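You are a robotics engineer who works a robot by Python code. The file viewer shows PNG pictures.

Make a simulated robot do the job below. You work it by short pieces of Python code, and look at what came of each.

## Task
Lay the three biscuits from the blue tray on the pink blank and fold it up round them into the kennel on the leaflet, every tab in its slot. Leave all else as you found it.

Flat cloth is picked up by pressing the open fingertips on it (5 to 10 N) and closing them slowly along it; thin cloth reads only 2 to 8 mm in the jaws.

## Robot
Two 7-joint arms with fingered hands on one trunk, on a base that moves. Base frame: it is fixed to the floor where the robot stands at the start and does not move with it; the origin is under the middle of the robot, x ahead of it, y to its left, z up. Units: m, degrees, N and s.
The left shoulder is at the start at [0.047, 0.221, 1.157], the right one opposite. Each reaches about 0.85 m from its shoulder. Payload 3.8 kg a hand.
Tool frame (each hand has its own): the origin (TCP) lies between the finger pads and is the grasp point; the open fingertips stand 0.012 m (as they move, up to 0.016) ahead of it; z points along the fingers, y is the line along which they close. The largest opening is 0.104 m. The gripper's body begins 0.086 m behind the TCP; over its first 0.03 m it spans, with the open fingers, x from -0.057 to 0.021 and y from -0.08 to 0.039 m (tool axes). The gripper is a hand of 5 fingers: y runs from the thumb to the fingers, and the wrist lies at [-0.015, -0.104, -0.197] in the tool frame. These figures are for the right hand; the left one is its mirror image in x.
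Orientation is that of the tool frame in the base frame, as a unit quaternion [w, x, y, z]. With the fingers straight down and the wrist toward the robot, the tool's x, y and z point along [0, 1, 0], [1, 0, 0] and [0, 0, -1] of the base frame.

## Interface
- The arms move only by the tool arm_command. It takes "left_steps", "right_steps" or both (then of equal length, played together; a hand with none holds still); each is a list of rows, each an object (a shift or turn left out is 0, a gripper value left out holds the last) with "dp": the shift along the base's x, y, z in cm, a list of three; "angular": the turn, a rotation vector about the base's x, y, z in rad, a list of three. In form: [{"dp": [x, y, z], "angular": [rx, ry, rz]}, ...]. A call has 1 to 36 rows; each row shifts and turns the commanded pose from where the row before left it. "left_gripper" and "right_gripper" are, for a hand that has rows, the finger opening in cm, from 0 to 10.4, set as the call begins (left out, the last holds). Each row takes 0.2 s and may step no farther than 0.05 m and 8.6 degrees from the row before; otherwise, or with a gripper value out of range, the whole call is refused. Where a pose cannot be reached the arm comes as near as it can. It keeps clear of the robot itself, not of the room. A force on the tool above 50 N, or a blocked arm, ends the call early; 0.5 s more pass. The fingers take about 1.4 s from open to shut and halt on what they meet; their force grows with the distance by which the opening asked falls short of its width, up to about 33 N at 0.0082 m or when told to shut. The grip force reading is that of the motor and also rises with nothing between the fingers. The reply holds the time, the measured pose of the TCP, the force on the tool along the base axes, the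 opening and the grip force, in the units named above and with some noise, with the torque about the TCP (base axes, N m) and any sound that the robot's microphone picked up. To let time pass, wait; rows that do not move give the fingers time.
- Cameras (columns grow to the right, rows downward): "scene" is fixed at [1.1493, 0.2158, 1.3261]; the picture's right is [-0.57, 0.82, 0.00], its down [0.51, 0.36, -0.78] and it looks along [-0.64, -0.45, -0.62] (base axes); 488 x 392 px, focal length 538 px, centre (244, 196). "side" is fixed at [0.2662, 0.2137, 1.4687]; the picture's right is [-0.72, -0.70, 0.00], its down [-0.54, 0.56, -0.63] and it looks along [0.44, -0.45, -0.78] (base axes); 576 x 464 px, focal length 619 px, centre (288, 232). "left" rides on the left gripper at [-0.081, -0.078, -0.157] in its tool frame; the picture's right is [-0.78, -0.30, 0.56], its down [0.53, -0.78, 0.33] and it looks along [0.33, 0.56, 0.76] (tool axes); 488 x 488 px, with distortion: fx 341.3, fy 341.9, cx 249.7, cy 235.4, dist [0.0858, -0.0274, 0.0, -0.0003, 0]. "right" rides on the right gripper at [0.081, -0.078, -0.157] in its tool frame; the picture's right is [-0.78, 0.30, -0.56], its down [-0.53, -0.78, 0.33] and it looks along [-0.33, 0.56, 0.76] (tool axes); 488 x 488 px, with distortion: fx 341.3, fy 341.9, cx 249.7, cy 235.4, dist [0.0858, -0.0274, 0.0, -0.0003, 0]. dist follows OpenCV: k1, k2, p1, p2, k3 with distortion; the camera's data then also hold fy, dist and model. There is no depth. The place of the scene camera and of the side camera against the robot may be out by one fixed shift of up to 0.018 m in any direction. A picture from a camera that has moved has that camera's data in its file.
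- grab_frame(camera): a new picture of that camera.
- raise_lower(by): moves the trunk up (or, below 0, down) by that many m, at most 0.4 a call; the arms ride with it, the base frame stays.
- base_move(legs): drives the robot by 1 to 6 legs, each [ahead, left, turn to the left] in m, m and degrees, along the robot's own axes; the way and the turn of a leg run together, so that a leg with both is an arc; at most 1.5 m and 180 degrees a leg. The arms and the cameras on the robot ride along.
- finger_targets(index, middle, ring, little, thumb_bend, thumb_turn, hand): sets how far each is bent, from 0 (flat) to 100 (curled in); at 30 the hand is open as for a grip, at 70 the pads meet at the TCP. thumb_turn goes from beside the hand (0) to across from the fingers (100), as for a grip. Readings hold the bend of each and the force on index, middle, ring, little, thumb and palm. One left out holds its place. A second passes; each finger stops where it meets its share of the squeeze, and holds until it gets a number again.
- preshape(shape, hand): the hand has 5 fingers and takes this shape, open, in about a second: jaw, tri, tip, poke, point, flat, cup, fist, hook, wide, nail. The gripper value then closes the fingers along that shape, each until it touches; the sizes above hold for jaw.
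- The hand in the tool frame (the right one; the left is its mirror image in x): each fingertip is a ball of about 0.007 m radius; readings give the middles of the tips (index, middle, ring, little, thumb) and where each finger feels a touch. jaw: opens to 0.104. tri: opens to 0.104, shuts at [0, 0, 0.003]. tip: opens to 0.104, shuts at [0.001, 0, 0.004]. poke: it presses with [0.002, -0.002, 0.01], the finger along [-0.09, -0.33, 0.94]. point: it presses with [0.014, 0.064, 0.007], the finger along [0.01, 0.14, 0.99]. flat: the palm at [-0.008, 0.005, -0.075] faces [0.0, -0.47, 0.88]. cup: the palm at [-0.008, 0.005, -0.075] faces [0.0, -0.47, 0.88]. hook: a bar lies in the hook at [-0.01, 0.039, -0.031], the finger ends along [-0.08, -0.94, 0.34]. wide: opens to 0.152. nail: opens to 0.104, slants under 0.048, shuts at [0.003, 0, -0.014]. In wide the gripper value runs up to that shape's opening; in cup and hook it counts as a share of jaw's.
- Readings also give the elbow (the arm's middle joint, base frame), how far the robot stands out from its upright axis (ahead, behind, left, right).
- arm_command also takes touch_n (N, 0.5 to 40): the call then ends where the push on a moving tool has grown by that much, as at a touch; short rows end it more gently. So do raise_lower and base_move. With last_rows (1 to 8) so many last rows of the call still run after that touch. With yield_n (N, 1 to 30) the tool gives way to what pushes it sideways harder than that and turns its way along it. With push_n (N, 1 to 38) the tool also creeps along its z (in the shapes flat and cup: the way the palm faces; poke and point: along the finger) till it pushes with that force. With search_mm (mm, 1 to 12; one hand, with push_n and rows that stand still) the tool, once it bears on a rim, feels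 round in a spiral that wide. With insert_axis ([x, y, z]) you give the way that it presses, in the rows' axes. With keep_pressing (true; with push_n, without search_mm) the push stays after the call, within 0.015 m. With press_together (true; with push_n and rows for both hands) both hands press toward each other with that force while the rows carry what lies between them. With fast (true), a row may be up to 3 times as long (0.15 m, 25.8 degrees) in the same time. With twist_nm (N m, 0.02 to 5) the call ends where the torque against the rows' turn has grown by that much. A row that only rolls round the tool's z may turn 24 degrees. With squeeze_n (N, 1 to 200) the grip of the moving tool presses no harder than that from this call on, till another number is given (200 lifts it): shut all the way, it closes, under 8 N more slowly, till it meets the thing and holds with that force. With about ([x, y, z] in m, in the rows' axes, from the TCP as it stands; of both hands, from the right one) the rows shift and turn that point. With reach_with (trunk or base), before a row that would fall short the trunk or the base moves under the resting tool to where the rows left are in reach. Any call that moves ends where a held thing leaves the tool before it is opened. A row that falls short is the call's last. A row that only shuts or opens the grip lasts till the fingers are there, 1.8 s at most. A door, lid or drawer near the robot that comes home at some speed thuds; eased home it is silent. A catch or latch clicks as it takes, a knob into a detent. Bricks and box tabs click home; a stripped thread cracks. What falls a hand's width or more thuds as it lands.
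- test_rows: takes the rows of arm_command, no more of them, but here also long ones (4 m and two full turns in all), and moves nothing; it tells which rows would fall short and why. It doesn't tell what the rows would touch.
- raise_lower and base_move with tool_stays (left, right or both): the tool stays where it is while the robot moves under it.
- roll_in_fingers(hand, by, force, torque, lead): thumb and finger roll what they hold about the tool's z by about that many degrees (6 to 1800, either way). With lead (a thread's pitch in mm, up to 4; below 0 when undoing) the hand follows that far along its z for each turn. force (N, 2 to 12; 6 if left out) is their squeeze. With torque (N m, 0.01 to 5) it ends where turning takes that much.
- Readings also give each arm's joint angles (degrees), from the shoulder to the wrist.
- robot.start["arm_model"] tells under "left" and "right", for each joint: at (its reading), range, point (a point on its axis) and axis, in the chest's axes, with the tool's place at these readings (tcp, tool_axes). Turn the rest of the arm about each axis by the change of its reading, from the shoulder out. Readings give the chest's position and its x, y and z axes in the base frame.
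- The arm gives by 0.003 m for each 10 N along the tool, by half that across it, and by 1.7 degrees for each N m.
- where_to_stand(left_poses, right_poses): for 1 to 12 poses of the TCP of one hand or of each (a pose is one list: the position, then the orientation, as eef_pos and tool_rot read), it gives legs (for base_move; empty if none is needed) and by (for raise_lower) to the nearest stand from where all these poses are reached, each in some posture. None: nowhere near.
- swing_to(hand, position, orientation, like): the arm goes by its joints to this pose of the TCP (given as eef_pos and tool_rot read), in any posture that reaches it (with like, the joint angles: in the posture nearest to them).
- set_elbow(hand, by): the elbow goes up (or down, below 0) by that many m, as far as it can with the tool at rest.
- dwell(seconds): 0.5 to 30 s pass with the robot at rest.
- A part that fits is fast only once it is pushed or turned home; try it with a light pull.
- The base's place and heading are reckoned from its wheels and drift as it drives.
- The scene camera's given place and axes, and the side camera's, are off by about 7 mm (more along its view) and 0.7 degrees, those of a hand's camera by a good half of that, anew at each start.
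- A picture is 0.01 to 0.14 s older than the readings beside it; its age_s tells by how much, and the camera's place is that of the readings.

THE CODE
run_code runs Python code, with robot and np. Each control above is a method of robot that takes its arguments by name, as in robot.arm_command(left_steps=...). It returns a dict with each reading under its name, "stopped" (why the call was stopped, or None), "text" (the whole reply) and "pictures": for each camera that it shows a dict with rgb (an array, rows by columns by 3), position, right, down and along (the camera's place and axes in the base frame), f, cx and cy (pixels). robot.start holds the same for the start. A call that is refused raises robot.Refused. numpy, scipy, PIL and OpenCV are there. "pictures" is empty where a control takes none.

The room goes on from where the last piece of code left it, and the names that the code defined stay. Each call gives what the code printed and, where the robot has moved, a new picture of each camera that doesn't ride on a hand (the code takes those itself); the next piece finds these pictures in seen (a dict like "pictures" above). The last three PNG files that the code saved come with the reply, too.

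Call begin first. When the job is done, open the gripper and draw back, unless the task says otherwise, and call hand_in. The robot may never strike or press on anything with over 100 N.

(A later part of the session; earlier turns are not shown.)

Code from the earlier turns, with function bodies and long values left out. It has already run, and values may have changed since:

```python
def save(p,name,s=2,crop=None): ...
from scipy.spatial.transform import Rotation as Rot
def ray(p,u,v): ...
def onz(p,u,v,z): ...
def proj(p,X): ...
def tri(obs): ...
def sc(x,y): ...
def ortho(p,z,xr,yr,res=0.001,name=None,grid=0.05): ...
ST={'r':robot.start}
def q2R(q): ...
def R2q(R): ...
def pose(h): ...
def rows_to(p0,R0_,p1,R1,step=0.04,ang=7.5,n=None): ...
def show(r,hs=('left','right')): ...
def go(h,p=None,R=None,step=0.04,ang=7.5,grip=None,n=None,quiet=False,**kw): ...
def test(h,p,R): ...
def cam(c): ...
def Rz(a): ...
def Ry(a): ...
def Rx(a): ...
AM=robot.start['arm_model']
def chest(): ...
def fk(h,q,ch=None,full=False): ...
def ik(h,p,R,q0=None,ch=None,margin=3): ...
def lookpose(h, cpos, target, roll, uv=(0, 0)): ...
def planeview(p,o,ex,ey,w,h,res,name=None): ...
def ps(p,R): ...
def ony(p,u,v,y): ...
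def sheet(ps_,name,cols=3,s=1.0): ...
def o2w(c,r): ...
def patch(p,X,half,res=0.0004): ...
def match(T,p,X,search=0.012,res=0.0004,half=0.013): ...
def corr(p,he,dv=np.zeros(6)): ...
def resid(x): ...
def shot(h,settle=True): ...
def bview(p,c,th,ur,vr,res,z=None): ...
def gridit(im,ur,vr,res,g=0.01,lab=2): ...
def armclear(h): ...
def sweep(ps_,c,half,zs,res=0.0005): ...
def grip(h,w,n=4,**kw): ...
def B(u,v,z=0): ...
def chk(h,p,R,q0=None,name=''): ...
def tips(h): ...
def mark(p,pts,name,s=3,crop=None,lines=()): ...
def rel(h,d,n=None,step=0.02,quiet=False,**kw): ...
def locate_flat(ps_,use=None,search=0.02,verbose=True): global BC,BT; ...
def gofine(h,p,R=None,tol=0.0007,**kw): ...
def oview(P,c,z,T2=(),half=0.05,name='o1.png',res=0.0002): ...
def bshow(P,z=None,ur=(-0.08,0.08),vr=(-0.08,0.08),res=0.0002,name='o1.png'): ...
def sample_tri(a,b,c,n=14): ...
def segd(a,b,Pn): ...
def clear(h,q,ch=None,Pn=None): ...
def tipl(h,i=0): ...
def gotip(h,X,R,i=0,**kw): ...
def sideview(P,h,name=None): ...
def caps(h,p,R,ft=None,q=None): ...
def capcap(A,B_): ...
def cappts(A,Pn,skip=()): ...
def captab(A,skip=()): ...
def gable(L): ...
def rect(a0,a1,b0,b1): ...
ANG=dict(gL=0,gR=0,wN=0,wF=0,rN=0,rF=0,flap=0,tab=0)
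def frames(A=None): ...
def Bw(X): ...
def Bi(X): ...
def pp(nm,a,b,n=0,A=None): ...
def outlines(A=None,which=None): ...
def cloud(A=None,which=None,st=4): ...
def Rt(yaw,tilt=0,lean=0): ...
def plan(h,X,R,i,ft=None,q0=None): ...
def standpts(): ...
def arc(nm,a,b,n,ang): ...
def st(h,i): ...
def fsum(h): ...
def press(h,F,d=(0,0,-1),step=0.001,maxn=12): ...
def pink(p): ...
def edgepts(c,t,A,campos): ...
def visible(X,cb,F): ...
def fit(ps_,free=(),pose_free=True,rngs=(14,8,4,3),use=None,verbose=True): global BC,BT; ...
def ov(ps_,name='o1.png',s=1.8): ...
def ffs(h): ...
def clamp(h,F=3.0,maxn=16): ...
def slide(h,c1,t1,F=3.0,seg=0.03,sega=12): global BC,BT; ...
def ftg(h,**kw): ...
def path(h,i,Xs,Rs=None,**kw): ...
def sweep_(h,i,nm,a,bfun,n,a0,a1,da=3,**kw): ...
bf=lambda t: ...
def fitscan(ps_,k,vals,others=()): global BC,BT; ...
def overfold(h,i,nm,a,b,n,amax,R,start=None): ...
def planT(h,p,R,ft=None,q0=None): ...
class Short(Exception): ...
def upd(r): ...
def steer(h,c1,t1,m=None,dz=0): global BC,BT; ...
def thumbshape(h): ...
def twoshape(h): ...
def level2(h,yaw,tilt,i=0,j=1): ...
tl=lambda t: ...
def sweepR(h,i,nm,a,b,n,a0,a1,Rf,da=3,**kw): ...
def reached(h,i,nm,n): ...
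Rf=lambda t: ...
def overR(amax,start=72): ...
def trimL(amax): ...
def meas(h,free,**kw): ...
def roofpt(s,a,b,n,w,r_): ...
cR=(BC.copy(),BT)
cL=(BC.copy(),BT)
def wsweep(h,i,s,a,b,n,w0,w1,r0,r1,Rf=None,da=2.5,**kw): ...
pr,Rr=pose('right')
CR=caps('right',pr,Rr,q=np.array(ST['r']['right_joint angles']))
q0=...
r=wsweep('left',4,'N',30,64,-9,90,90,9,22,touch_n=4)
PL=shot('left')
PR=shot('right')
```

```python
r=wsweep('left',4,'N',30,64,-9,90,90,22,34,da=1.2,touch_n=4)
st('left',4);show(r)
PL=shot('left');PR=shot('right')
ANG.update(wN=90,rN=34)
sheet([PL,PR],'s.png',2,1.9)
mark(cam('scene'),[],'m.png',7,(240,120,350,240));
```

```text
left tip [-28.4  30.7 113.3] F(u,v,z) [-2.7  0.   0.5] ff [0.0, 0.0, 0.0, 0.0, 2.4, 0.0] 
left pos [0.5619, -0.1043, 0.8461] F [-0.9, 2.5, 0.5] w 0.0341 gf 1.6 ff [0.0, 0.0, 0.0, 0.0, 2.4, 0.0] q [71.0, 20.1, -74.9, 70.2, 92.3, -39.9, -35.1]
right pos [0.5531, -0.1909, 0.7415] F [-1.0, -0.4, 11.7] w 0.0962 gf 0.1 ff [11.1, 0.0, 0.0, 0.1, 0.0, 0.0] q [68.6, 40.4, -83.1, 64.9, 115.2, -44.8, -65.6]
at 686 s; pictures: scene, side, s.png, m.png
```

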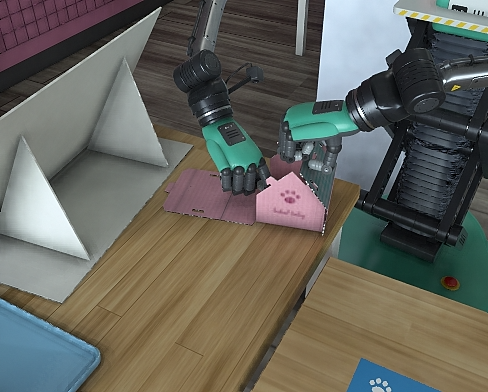

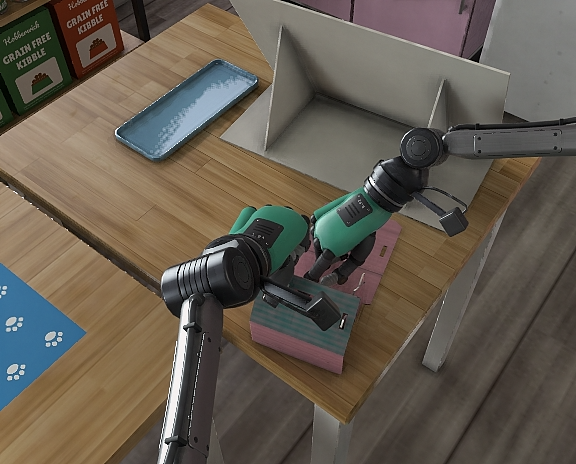

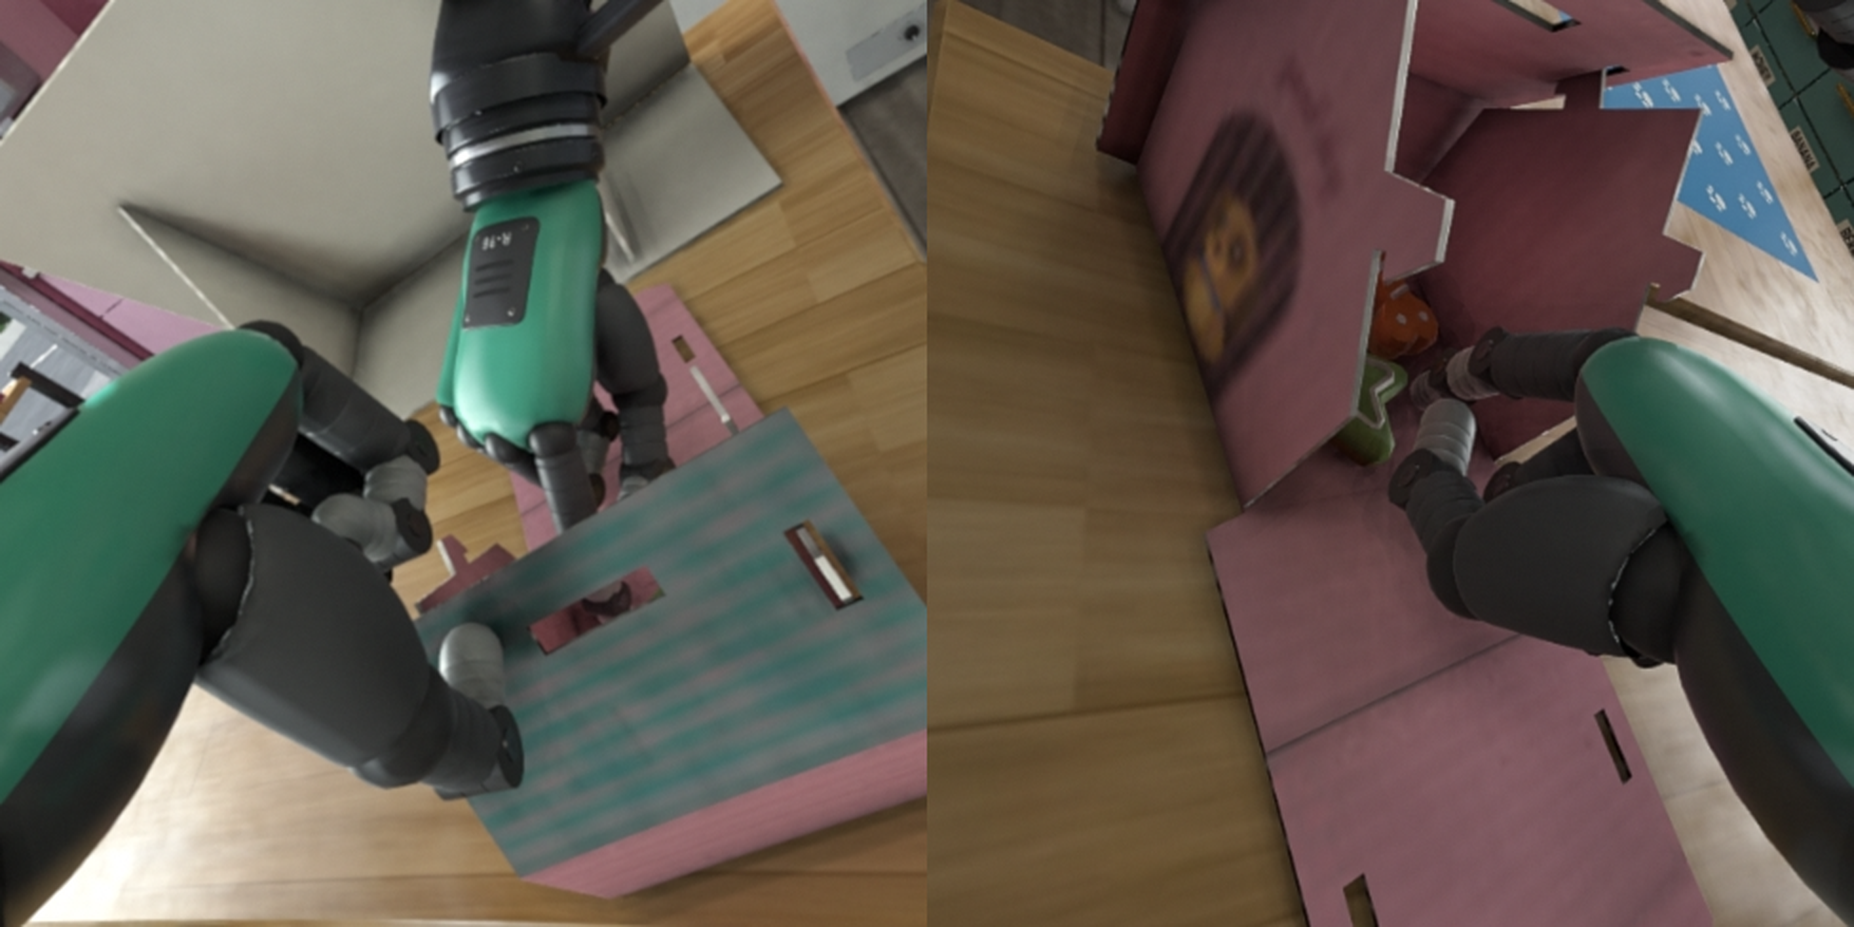

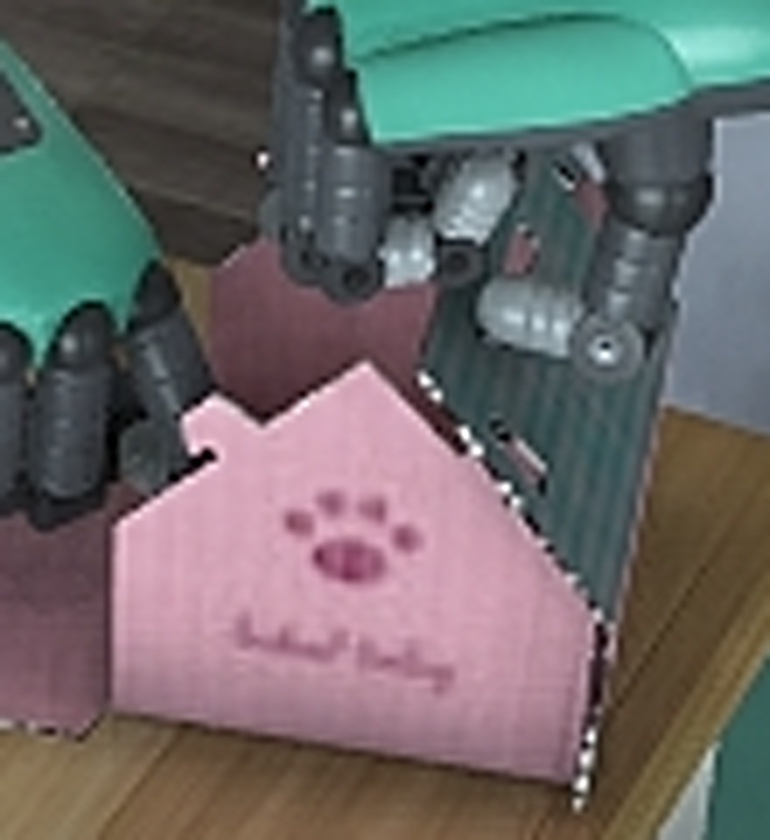

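```python
def snd(r):
    for line in r['text'].split('\n'):
        k=line.split(':')[0]
        if (k not in r and not line.startswith('at ')) or 'sound' in k: print('  >',line)
prev=34
for r1 in [36,38,40,42,44,46]:
    r=wsweep('left',4,'N',30,64,-9,90,90,prev,r1,da=0.6);prev=r1
    print(r1,end=' ');st('left',4);snd(r)
    if ST['r']['left_finger forces'][4]>9: break
PL=shot('left');PR=shot('right')
sheet([PL,PR],'s.png',2,1.9)
mark(cam('scene'),[],'m.png',7,(240,120,350,240));
```

```text
36 left tip [-24.4  29.4 113.4] F(u,v,z) [-1.8 -0.1  0.5] ff [0.1, 0.0, 0.0, 0.0, 1.4, 0.1] 
38 left tip [-21.7  30.1 110.7] F(u,v,z) [-0.5 -0.6  0.7] ff [0.0, 0.0, 0.0, 0.0, 1.1, 0.0] 
40 left tip [-20.6  30.9 110.1] F(u,v,z) [-1.2 -0.2  0.6] ff [0.0, 0.0, 0.1, 0.0, 1.1, 0.0] 
42 left tip [-19.3  29.7 110.2] F(u,v,z) [-1.4 -0.2  0.6] ff [0.0, 0.1, 0.0, 0.0, 1.0, 0.0] 
44 left tip [-17.4  29.2 107.7] F(u,v,z) [-1.   0.5  3.2] ff [0.1, 0.1, 0.0, 0.0, 3.3, 0.0] 
46 left tip [-17.5  29.5 108.9] F(u,v,z) [-6.1 -0.9  6.5] ff [0.0, 0.1, 0.1, 0.0, 7.8, 0.0]
at 692 s; pictures: scene, side, s.png, m.png
```

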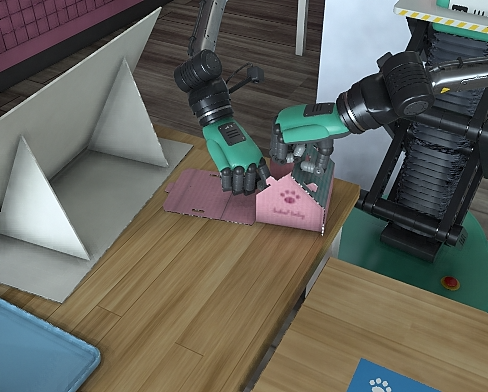

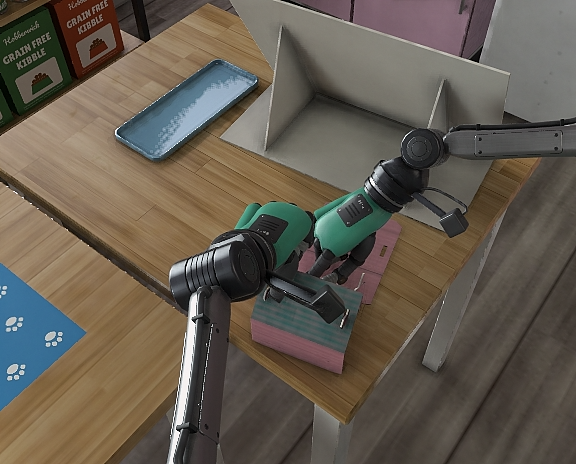

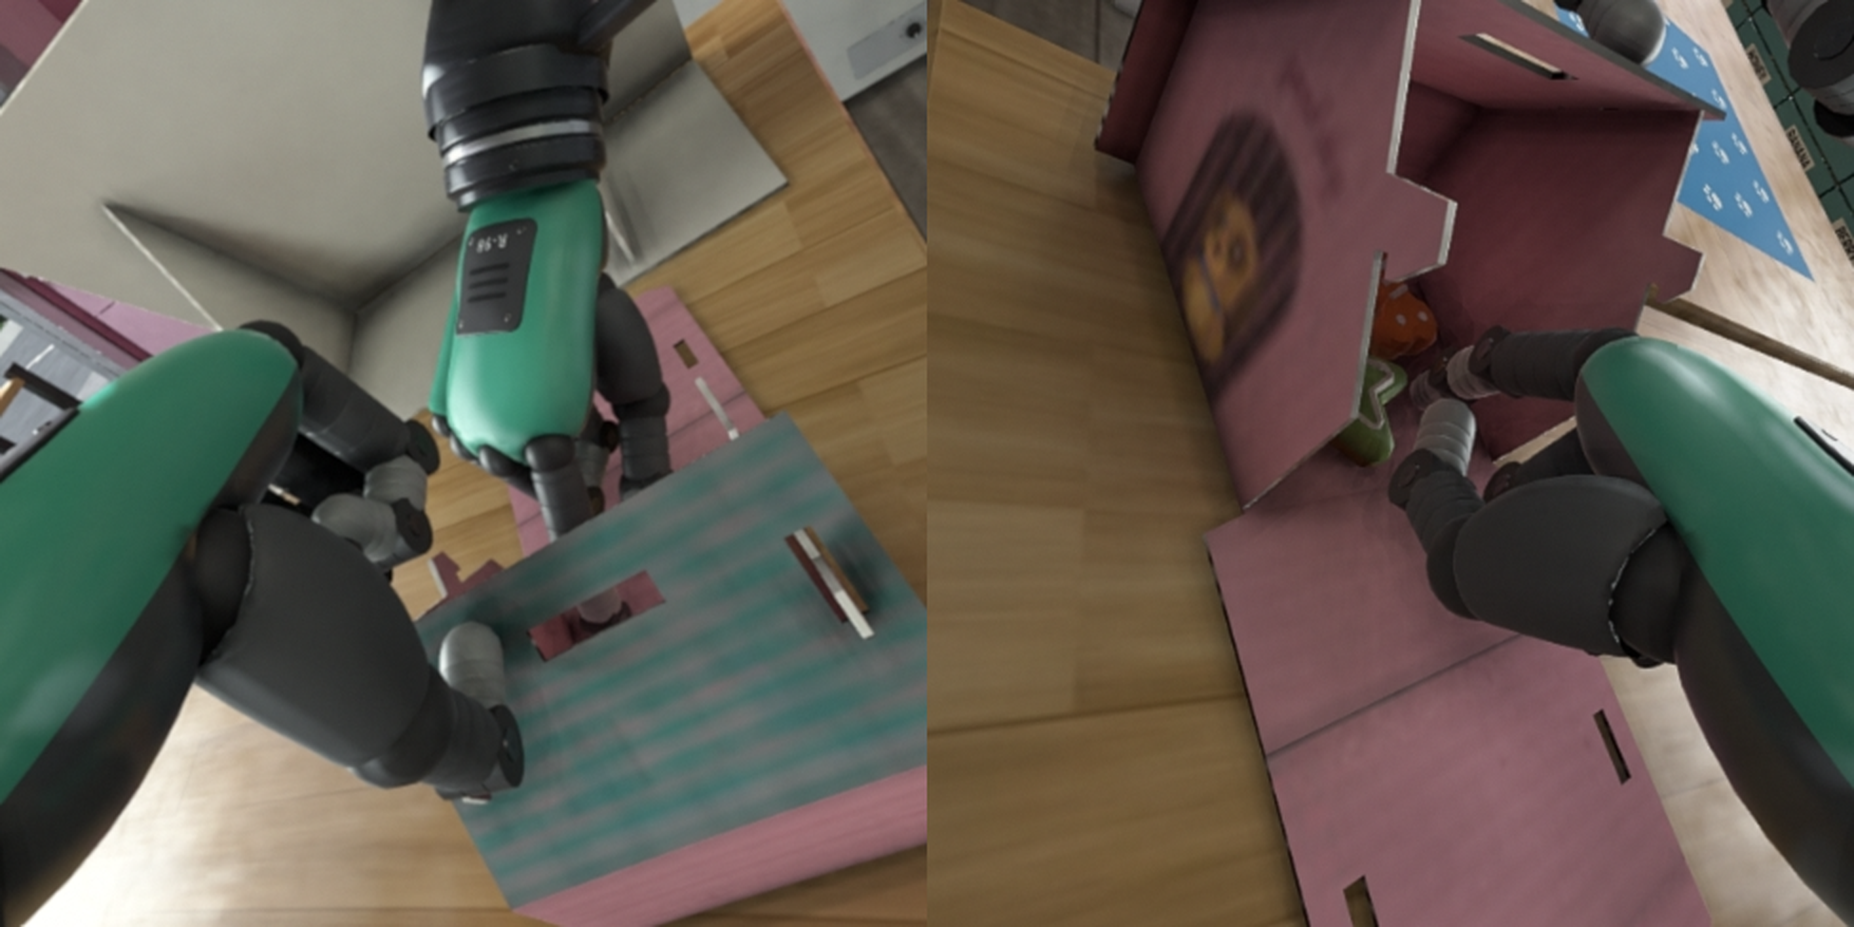

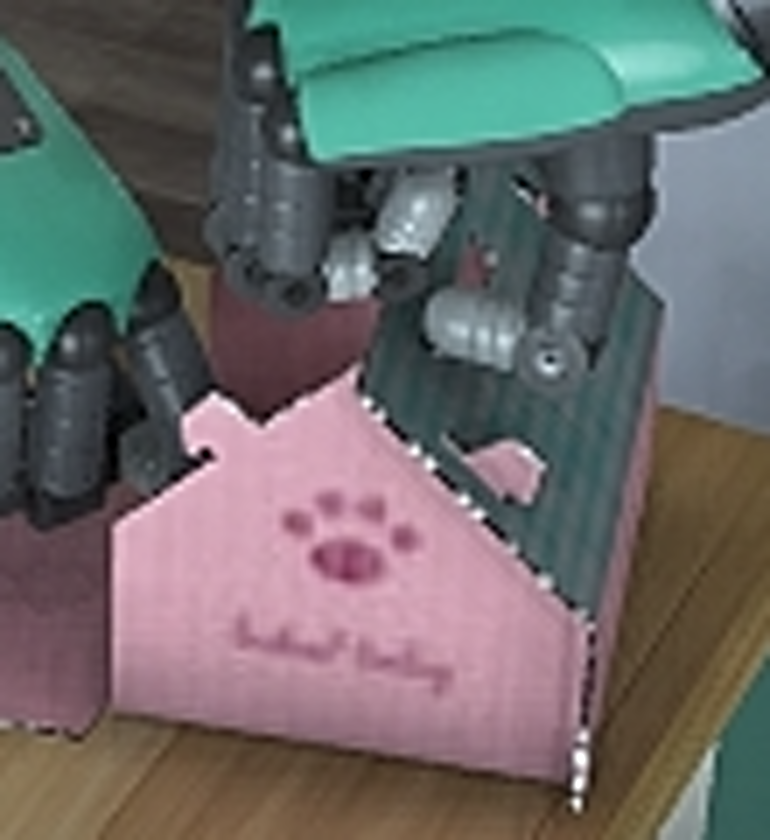

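```python
KNOWN=set(ST['r'].keys());print(sorted(KNOWN))
LOG=[]
_upd0=upd
def upd(r):
    LOG.append(r.get('text',''))
    for k in r:
        if k not in KNOWN and 'left_eef_pos' in r and not k.startswith(('left_','right_')): print('  NEW KEY',k,':',r[k])
    for line in r.get('text','').split('\n'):
        if any(w in line.lower() for w in('click','sound','heard','thud','crack')): print('  >>',line)
    return _upd0(r)
r=path('left',4,[roofpt('N',30,64,n,90,45) for n in (-10,-11,-12,-14,-16,-18,-21,-24)])
st('left',4)
PL=shot('left');PR=shot('right')
sheet([PL,PR],'s.png',2,1.9)
mark(cam('scene'),[],'m.png',7,(240,120,350,240));
```

```text
['chest axes', 'chest position', 'left_bend', 'left_eef_pos', 'left_elbow', 'left_finger forces', 'left_fingertips', 'left_force', 'left_ft_torque', 'left_grasp_force', 'left_grip_width', 'left_joint angles', 'left_mean force', 'left_shape', 'left_tool_rot', 'left_touch', 'pictures', 'right_bend', 'right_eef_pos', 'right_elbow', 'right_finger forces', 'right_fingertips', 'right_force', 'right_ft_torque', 'right_grasp_force', 'right_grip_width', 'right_joint angles', 'right_mean force', 'right_shape', 'right_tool_rot', 'right_touch', 'robot x, y, heading', 'stands out', 'stopped', 'text', 'time', 'trunk travel left (down, up)']
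  NEW KEY left joints allow a turn about the tool's z of : [40.0, -10.0]
left tip [-22.6  29.5 114. ] F(u,v,z) [ 0.5 -0.4  0.9] ff [0.1, 0.0, 0.1, 0.0, 0.0, 0.0]
at 696 s; pictures: scene, side, s.png, m.png
```

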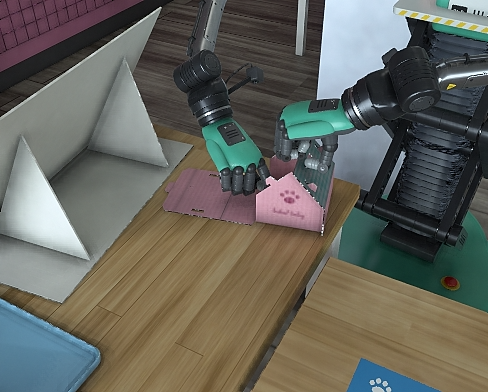

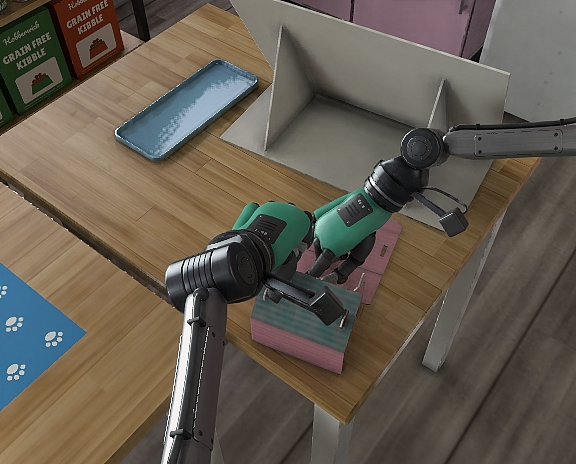

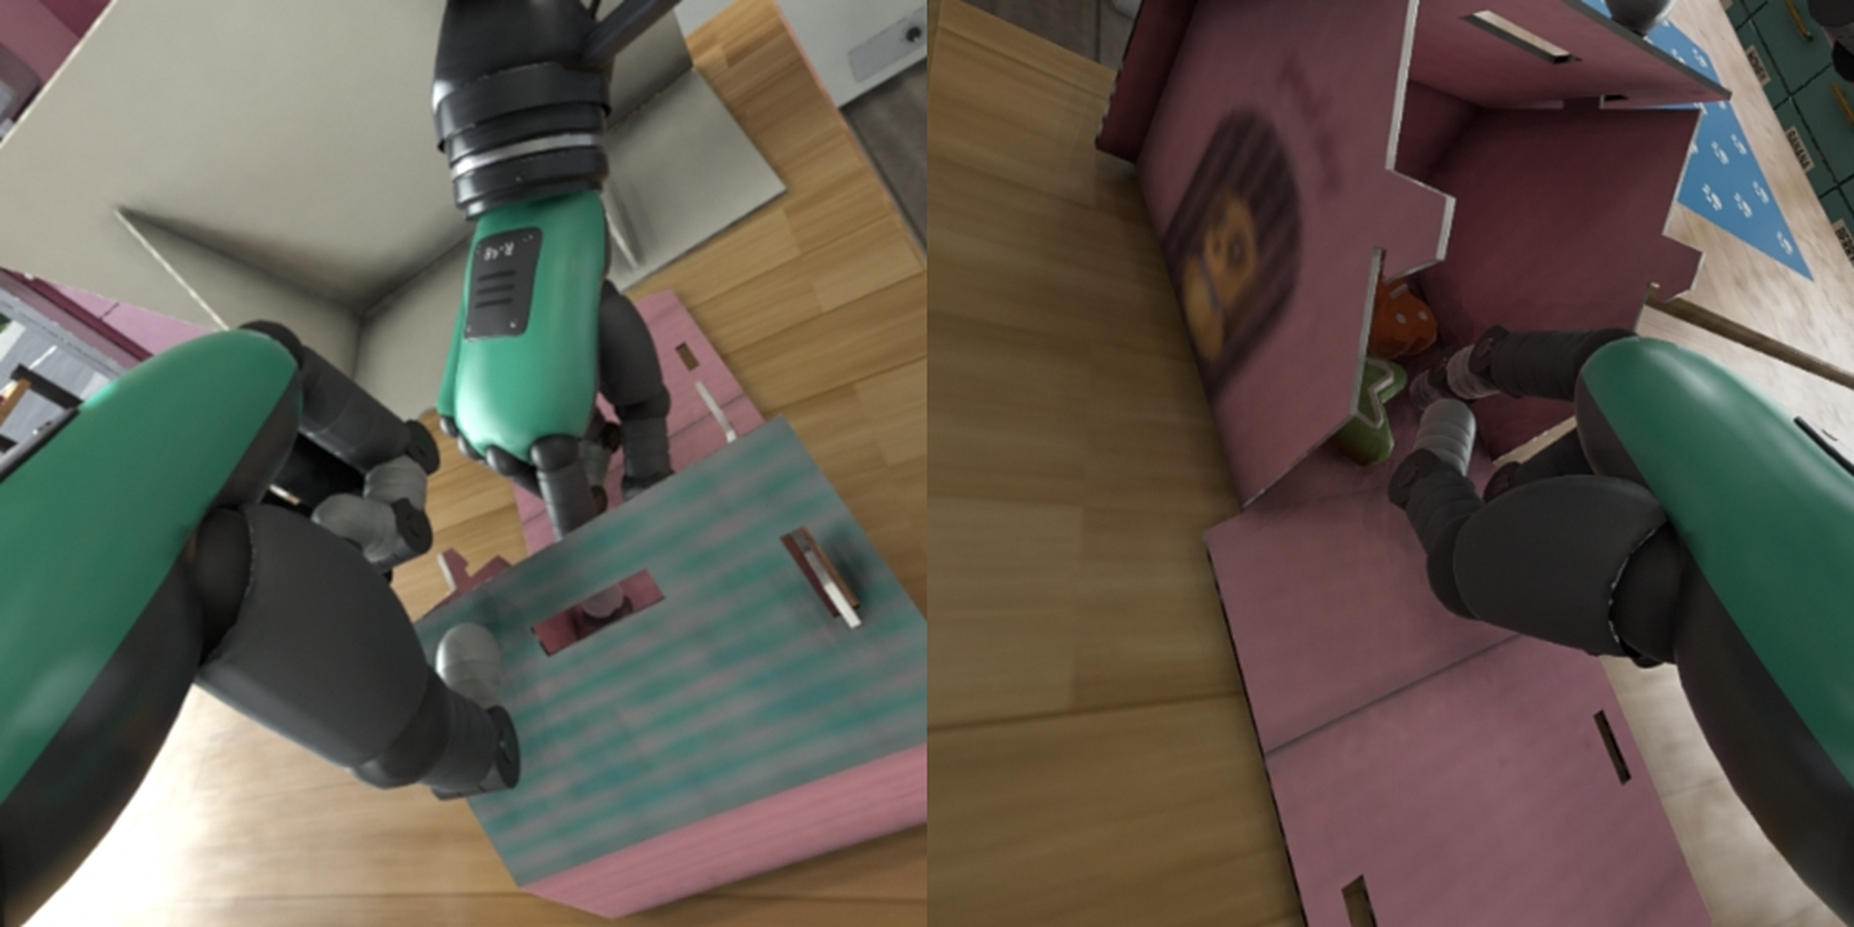

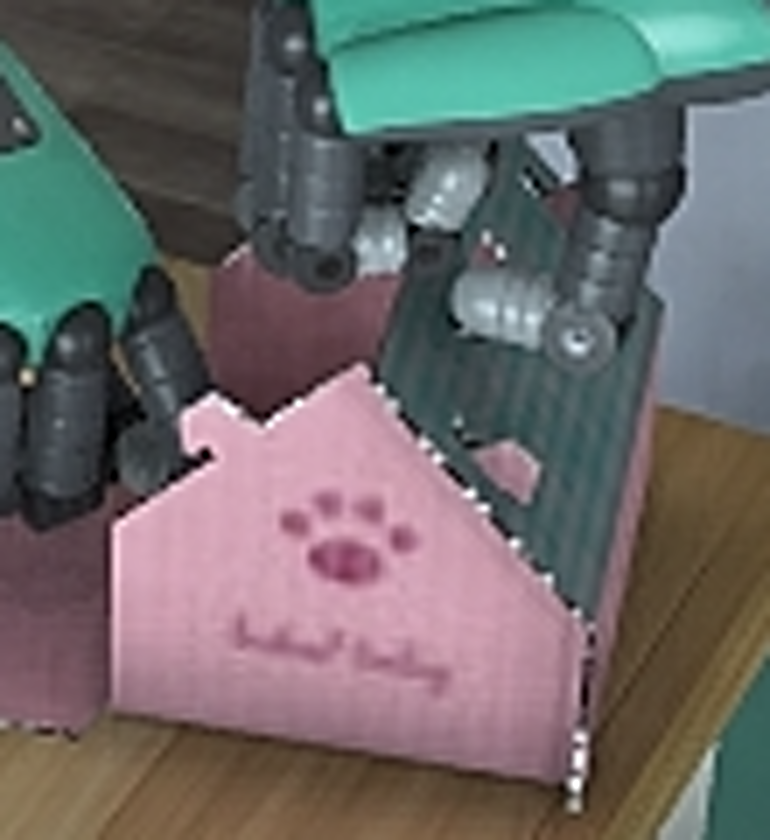

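```python
r=path('left',4,[roofpt('N',30,64,n,90,45) for n in (-30,-40,-55,-70)])
st('left',4)
upd(robot.dwell(seconds=2))
PL=shot('left');PR=shot('right')
sheet([PL,PR],'s.png',2,1.9)
mark(cam('scene'),[],'m.png',7,(240,120,350,240));mark(cam('side'),[],'m2.png',7,(240,260,380,385));
```

```text
NEW KEY left joints allow a turn about the tool's z of : [60.0, -180.0]
left tip [-59.   30.6 151.5] F(u,v,z) [-0.2  0.7 -0.2] ff [0.0, 0.0, 0.0, 0.0, 0.1, 0.1]
at 700 s; pictures: scene, side, s.png, m.png, m2.png
```

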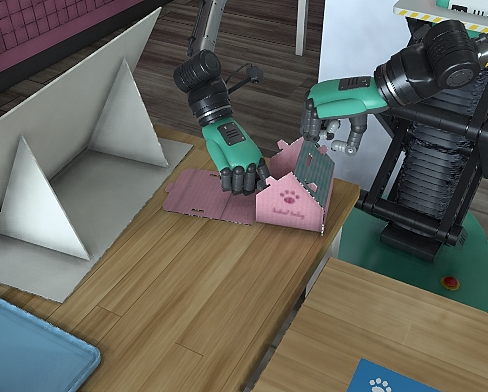

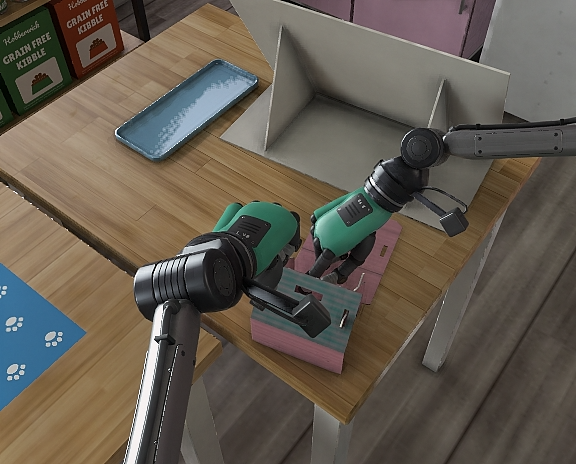

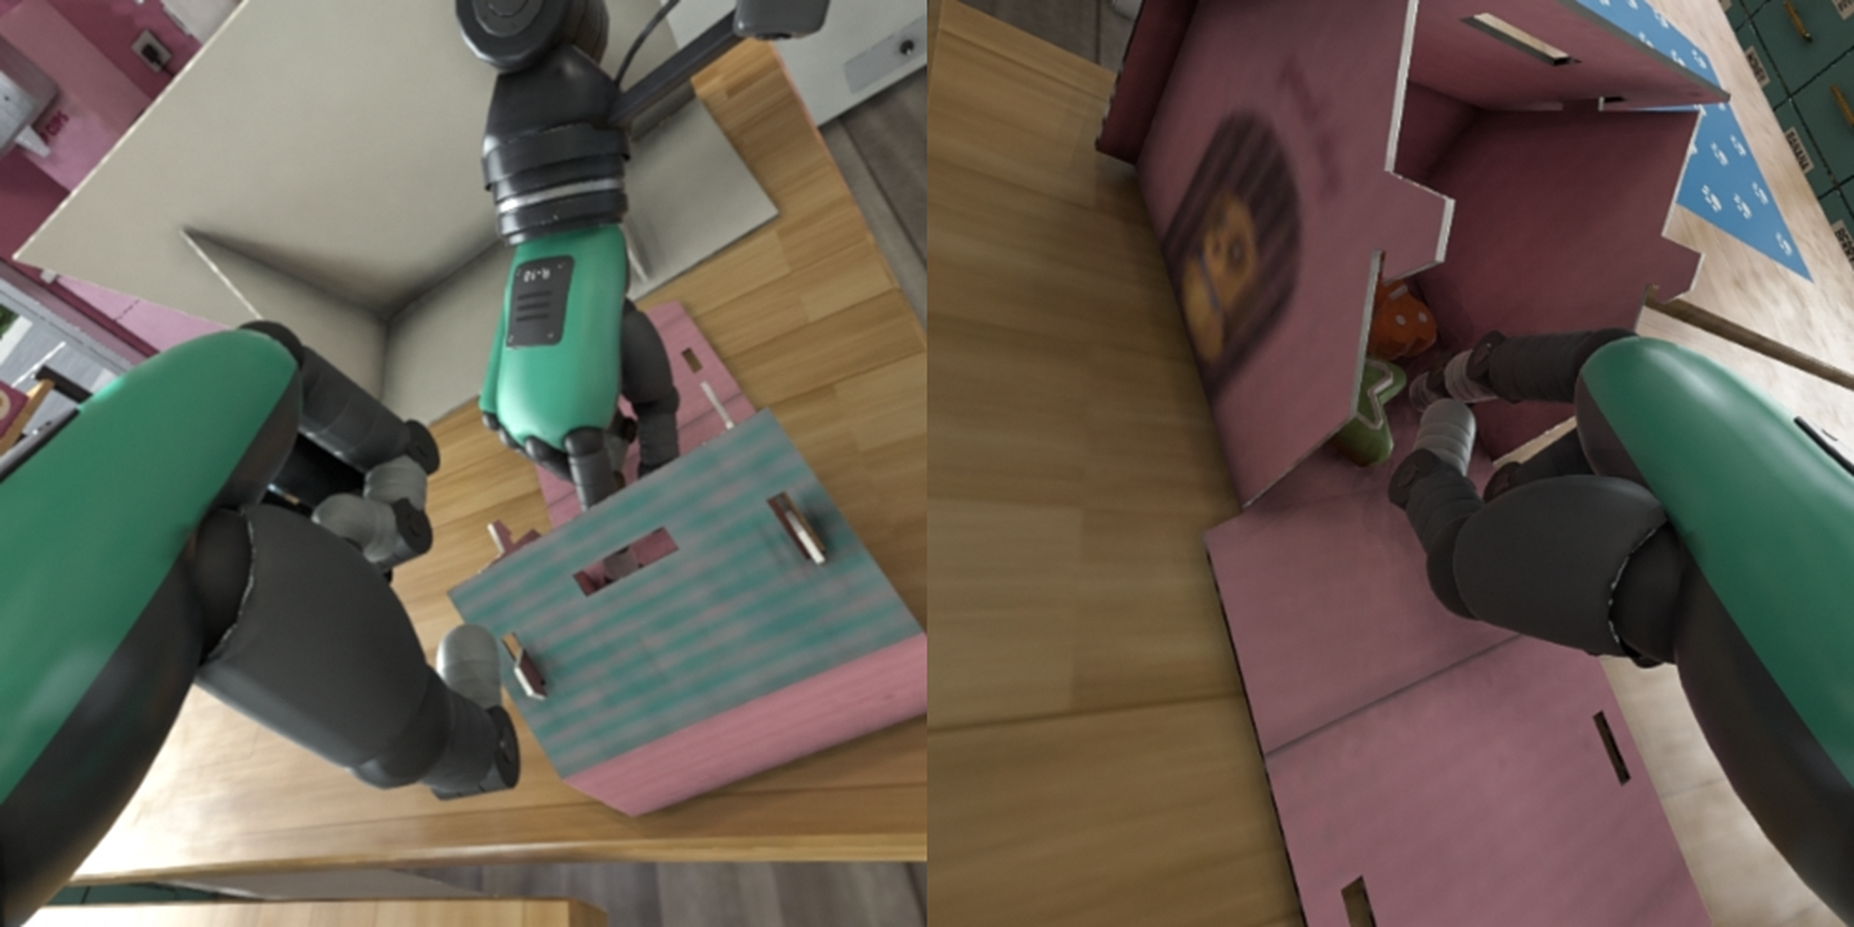

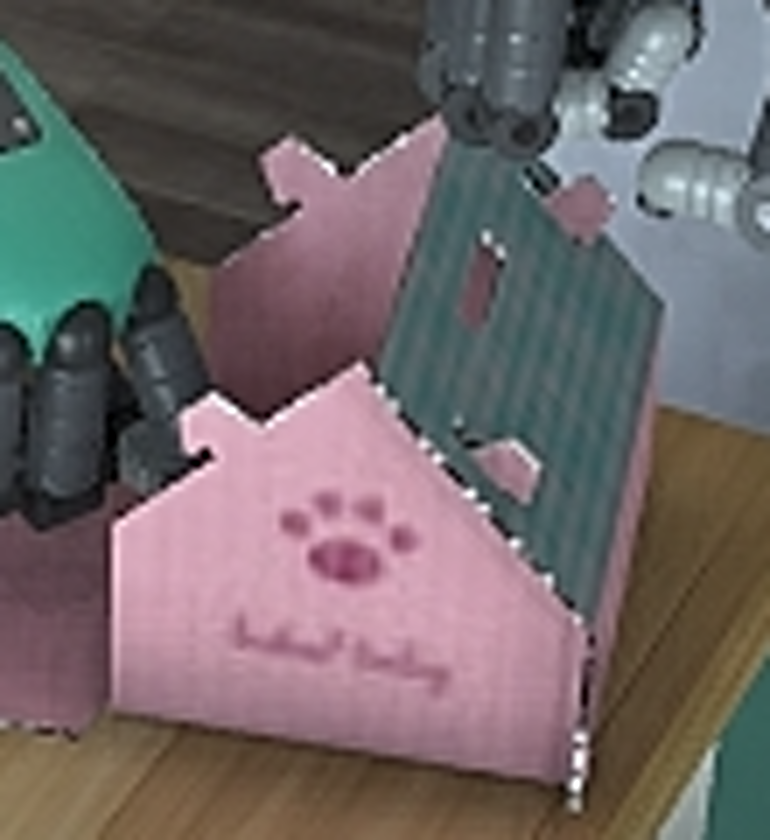

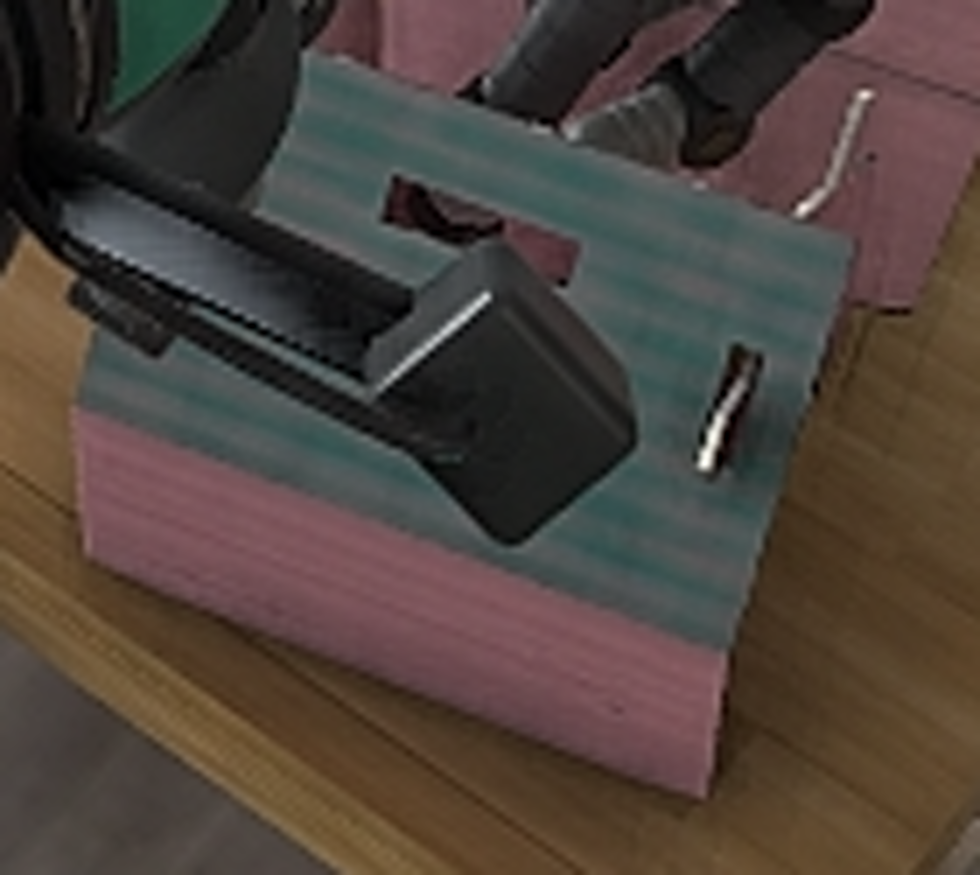

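```python
KNOWN|={"left joints allow a turn about the tool's z of","right joints allow a turn about the tool's z of"}
ANG.update(wN=90,rN=42)
print(cL,cR)
```

```text
(array([ 0.5303, -0.1126,  0.7403]), np.float64(-69.9353091589747)) (array([ 0.5293, -0.1116,  0.7403]), np.float64(-70.04477797596219))
at 700 s; pictures: none, as the robot has not moved
```

```python
BC,BT=(cL[0]+cR[0])/2,(cL[1]+cR[1])/2
B0=(BC.copy(),BT)
ftT_L=np.array(ST['r']['left_fingertips']);ftT_R=ftT_L*[-1,1,1]
ftP_R=np.array(ST['r']['right_fingertips']);ftP_L=ftP_R*[-1,1,1]
def edgex(y): return 0.42+(y+0.046)*(0.02/(-0.224))
def edgey(x): return -0.046+(x-0.43)*(0.014/0.13)
def flappt(a,b,n,w,r_,f=0): return Bw(pp('flap',a,b,n,{'wF':w,'rF':r_,'flap':f}))
SP=standpts()
for c,t in [((0.505,-0.115),-105),((0.515,-0.118),-112),((0.525,-0.12),-120)]:
    BC=np.array([*c,0.7403]);BT=t
    cs=Bw([(-55,-50,0),(55,-50,0),(-55,50,0)])
    print('==',c,t,'floor margins',[(round(p[0]-edgex(p[1]),3),round(edgey(p[0])-p[1],3)) for p in cs])
    q0=None
    for w,r_ in [(-3,0),(20,3),(45,6),(70,8),(90,9)]:
        X=flappt(-36,10,-9,w,r_);P=plan('right',X,Rt(180,-15),4,ftT_R,q0);q0=P['q'];A={'wF':w,'rF':r_}
        print(' R',w,'over',round(edgex(X[1])-X[0],3),'e',P['e'],'stand',cappts(P['C'],SP),'panel',cappts(P['C'],cloud(A,['rF','flap','tab']),skip=('thumb',)),np.round(P['q']))
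    for w,r_,tl in [(61,6,-45),(90,9,-40),(90,46,-25)]:
        X=roofpt('F',0,66,-8.5,w,r_);P=plan('right',X,Rt(180,tl),0,ftP_R,q0);q0=P['q'];A={'wF':w,'rF':r_}
        print(' Rp',w,r_,'e',P['e'],'stand',cappts(P['C'],SP),'panel',cappts(P['C'],cloud(A,['rF','flap','tab']),skip=('index',)),'tab',captab(P['C']),np.round(P['q']))
    for yaw in (0,20):
      for tl in (-20,-40):
        X=roofpt('N',0,30,-8.5,90,42);P=plan('left',X,Rt(yaw,tl),0,ftP_L)
        print(' L',yaw,tl,'e',P['e'],'box',cappts(P['C'],cloud({'wF':90,'rF':46}),skip=('index',)),captab(P['C']),np.round(P['q']))
BC,BT=B0[0].copy(),B0[1]
print(AM['left']['range'],AM['right']['range'])
```

```text
== (0.505, -0.115) -105 floor margins [(np.float64(0.051), np.float64(0.007)), (np.float64(0.013), np.float64(0.111)), (np.float64(0.145), np.float64(0.044))]
 R -3 over 0.025 e 0.0 stand (0.062, 'wrist') panel (0.006, 'index') [ 49.  63. -74.  83. 136. -45. -96.]
 R 20 over 0.022 e 0.0 stand (0.046, 'wrist') panel (0.009, 'thumbp') [ 54.  70. -73.  93. 132. -46. -86.]
 R 45 over 0.01 e 0.0 stand (0.034, 'wrist') panel (0.008, 'thumbbase') [ 61.  70. -73. 100. 126. -46. -73.]
 R 70 over -0.01 e 0.0 stand (0.061, 'wrist') panel (0.009, 'little') [ 67.  65. -74. 103. 118. -45. -59.]
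 R 90 over -0.028 e 0.0 stand (0.1, 'wrist') panel (0.002, 'ring') [ 71.  58. -77. 102. 112. -43. -50.]
 Rp 61 6 e 0.0 stand (0.017, 'wrist') panel (0.013, 'indexp') tab (0.06, 'thumbbase') [  38.   53.  -47.   63.  154.  -72. -111.]
 Rp 90 9 e 0.0 stand (0.012, 'wrist') panel (0.029, 'indexp') tab (0.086, 'thumbbase') [  41.   53.  -51.   75.  147.  -59. -101.]
 Rp 90 46 e 0.0 stand (0.021, 'wrist') panel (0.037, 'thumb') tab (0.101, 'index') [ 52.  54. -60.  83. 129. -50. -82.]
 L 0 -20 e 0.0 box (0.019, 'indexp') (0.077, 'index') [ 69.   8. -60.  30. 113. -81. -98.]
 L 0 -40 e 0.019 box (0.032, 'thumb') (0.047, 'thumbbase') [  69.    3.  -75.   11.  147.  -87. -116.]
 L 20 -20 e 0.0 box (0.019, 'indexp') (0.077, 'index') [ 59.  30. -64.  70. 111. -53. -71.]
 L 20 -40 e 0.0 box (0.029, 'thumb') (0.047, 'thumbbase') [ 48.  22. -49.  56. 126. -60. -97.]
== (0.515, -0.118) -112 floor margins [(np.float64(0.069), np.float64(0.009)), (np.float64(0.019), np.float64(0.106)), (np.float64(0.158), np.float64(0.056))]
 R -3 over 0.036 e 0.0 stand (0.09, 'wrist') panel (0.006, 'index') [ 46.  67. -74.  90. 136. -35. -92.]
 R 20 over 0.033 e 0.0 stand (0.073, 'wrist') panel (0.009, 'thumbp') [ 52.  73. -74. 100. 131. -36. -80.]
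 R 45 over 0.016 e 0.0 stand (0.058, 'wrist') panel (0.008, 'thumbbase') [ 60.  73. -74. 106. 122. -38. -64.]
 R 70 over -0.01 e 0.0 stand (0.076, 'wrist') panel (0.009, 'little') [ 67.  67. -76. 107. 112. -38. -49.]
 R 90 over -0.034 e 0.0 stand (0.108, 'wrist') panel (0.002, 'ring') [ 71.  58. -78. 104. 105. -38. -39.]
 Rp 61 6 e 0.0 stand (0.048, 'wrist') panel (0.013, 'indexp') tab (0.06, 'thumbbase') [  25.   56.  -37.   74.  153.  -62. -109.]
 Rp 90 9 e 0.0 stand (0.036, 'wrist') panel (0.029, 'indexp') tab (0.086, 'thumbbase') [ 32.  55. -42.  82. 145. -51. -98.]
 Rp 90 46 e 0.0 stand (0.032, 'wrist') panel (0.037, 'thumb') tab (0.101, 'index') [ 46.  56. -54.  89. 123. -44. -74.]
 L 0 -20 e 0.019 box (0.019, 'indexp') (0.077, 'index') [  77.   -1.  -78.   11.  130.  -85. -110.]
 L 0 -40 e 0.045 box (0.032, 'thumb') (0.047, 'thumbbase') [  71.    2.  -76.   11.  145.  -89. -117.]
 L 20 -20 e 0.0 box (0.019, 'indexp') (0.077, 'index') [ 64.  21. -63.  53. 115. -63. -83.]
 L 20 -40 e 0.0 box (0.029, 'thumb') (0.047, 'thumbbase') [  58.    9.  -47.   29.  123.  -76. -106.]
== (0.525, -0.12) -120 floor margins [(np.float64(0.089), np.float64(0.01)), (np.float64(0.026), np.float64(0.099)), (np.float64(0.171), np.float64(0.069))]
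 R -3 over 0.047 e 0.0 stand (0.123, 'wrist') panel (0.006, 'index') [ 45.  70. -76.  98. 134. -24. -84.]
 R 20 over 0.044 e 0.0 stand (0.104, 'wrist') panel (0.009, 'thumbp') [ 52.  76. -77. 107. 125. -25. -69.]
 R 45 over 0.023 e 0.0 stand (0.086, 'wrist') panel (0.008, 'thumbbase') [ 61.  75. -77. 112. 111. -29. -49.]
 R 70 over -0.01 e 0.0 stand (0.096, 'wrist') panel (0.009, 'little') [ 68.  68. -78. 112.  99. -32. -32.]
 R 90 over -0.04 e 0.0 stand (0.122, 'wrist') panel (0.002, 'ring') [ 72.  58. -79. 107.  92. -33. -22.]
 Rp 61 6 e 0.0 stand (0.082, 'wrist') panel (0.013, 'indexp') tab (0.06, 'thumbbase') [  6.  47. -11.  85. 136. -56. -99.]
 Rp 90 9 e 0.0 stand (0.067, 'wrist') panel (0.029, 'indexp') tab (0.086, 'thumbbase') [ 15.  48. -20.  91. 126. -46. -86.]
 Rp 90 46 e 0.0 stand (0.052, 'wrist') panel (0.037, 'thumb') tab (0.101, 'index') [ 29.  50. -33.  95. 102. -43. -59.]
 L 0 -20 e 0.047 box (0.019, 'indexp') (0.077, 'index') [  79.   -2.  -81.   11.  130.  -88. -113.]
 L 0 -40 e 0.073 box (0.032, 'thumb') (0.047, 'thumbbase') [  73.    1.  -80.   11.  145.  -92. -118.]
 L 20 -20 e 0.001 box (0.019, 'indexp') (0.077, 'index') [  76.   -0.  -72.   11.  127.  -79. -104.]
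 L 20 -40 e 0.024 box (0.029, 'thumb') (0.047, 'thumbbase') [  69.    3.  -69.   11.  143.  -82. -114.]
[[-66.0, 170.0], [-23.0, 147.0], [-147.0, 147.0], [2.0, 144.0], [-164.0, 164.0], [-115.0, 115.0], [-172.0, 172.0]] [[-66.0, 170.0], [-23.0, 147.0], [-147.0, 147.0], [2.0, 144.0], [-164.0, 164.0], [-115.0, 115.0], [-172.0, 172.0]]
at 700 s; pictures: none, as the robot has not moved
```

```python
rel('left',[0.0,0.07,0.04],quiet=True)
rel('right',[0,0,0.008],n=4,quiet=True)
d=Rz(BT)@np.array([0.035,-0.012,0.05]);rel('right',d,step=0.012,quiet=True)
rel('right',[0,0,0.075],quiet=True)
st('right',0)
# check the turn path
p0,R0=pose('right');R1=Rt(90);p1=B(28,51,150)
from scipy.spatial.transform import Slerp
sl=Slerp([0,1],Rot.from_matrix([R0,R1]));q0=None
pl,Rl=pose('left');CL=caps('left',pl,Rl,q=np.array(ST['r']['left_joint angles']))
for t in np.linspace(0,1,5):
    P=planT('right',p0+(p1-p0)*t,sl(t).as_matrix(),q0=q0);q0=P['q'];print(round(t,2),P['e'],cappts(P['C'],cloud()),cappts(P['C'],SP),capcap(P['C'],CL),np.round(q0))
ftJ=np.array([[0.006,0.025,0.004],[-0.011,0.025,0.004],[-0.028,0.026,0],[-0.043,0.025,-0.015],[0,-0.025,0.003]])
for c,t in [(BC,BT),((0.515,-0.119),-112)]:
    BC=np.array([c[0],c[1],0.7403]);BT=t
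    P=planT('right',B(28,50.7,58),Rt(90),ftJ,q0=q0);q0=P['q'];print(P['e'],cappts(P['C'],cloud(None,['rN','gR'])),cappts(P['C'],SP),capcap(P['C'],CL),np.round(q0))
BC,BT=B0[0].copy(),B0[1]
```

```text
right tip [ 63.1  11.6 129.5] F(u,v,z) [ 0.4 -0.8  0.1] ff [0.1, 0.0, 0.1, 0.1, 0.0, 0.1] 
0.0 0.0 (0.053, 'index') (0.029, 'wrist') (0.134, 'indexp', 'index') [ 80.  51. -81.  78. 113. -55. -55.]
0.25 0.0 (0.037, 'index') (0.065, 'wrist') (0.114, 'indexp', 'indexp') [ 83.  51. -85.  84. 102. -48. -33.]
0.5 0.0 (0.04, 'index') (0.103, 'fore') (0.099, 'indexp', 'middle') [ 85.  49. -88.  88.  87. -45.  -7.]
0.75 0.0 (0.044, 'index') (0.122, 'elbow') (0.087, 'knuck', 'indexp') [ 87.  44. -89.  90.  72. -47.  18.]
1.0 0.0 (0.058, 'index') (0.122, 'elbow') (0.055, 'cam', 'knuck') [ 88.  38. -89.  90.  60. -54.  39.]
0.0 (0.011, 'thumbbase') (0.102, 'elbow') (0.047, 'cam', 'indexp') [ 80.  35. -93.  83.  53. -45.  42.]
0.0 (0.011, 'thumbbase') (0.12, 'elbow') (0.021, 'cam', 'indexp') [ 77.  36. -90.  93.  34. -75.  89.]
at 706 s; pictures: scene, side
```

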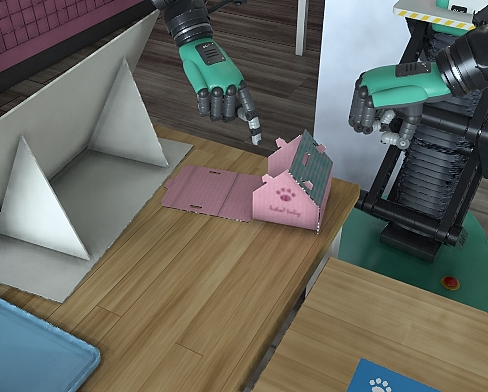

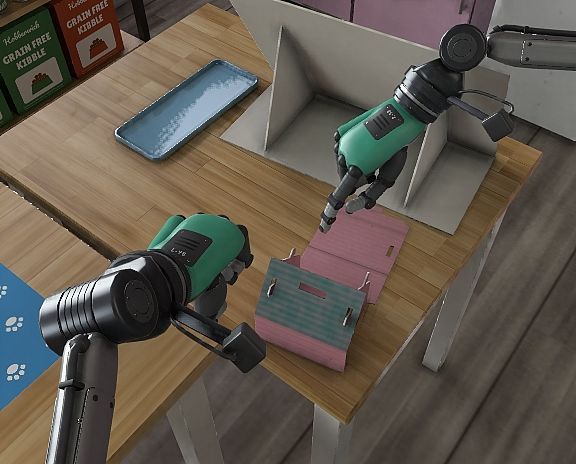

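```python
rel('left',[0.0,0.07,0.02],quiet=True)
PR0=shot('right')
go('right',B(34,51,150),Rt(90),step=0.02,ang=5)
upd(robot.preshape(shape='jaw',hand='right'));grip('right',4.0,6,squeeze_n=5)
PR=shot('right');PL=shot('left')
for P in (PL,PR0,PR):
    fit([P],[],rngs=(14,8,4,3))
ov([PL,PR0,PR],'o1.png',1.4)
```

```text
right pos [0.5912, -0.1265, 0.8905] F [0.4, 0.3, -0.2] w 0.0958 gf 0.0 ff [0.0, 0.1, 0.0, 0.0, 0.0, 0.0] q [92.4, 38.6, -95.2, 89.1, 63.0, -51.1, 40.6]
fit [ 0.528  -0.1179] -72.13 {} inl 142 / 144
fit [ 0.5294 -0.1178] -72.12 {} inl 229 / 269
fit [ 0.53   -0.1197] -72.14 {} inl 96 / 103
at 715 s; pictures: scene, side
```

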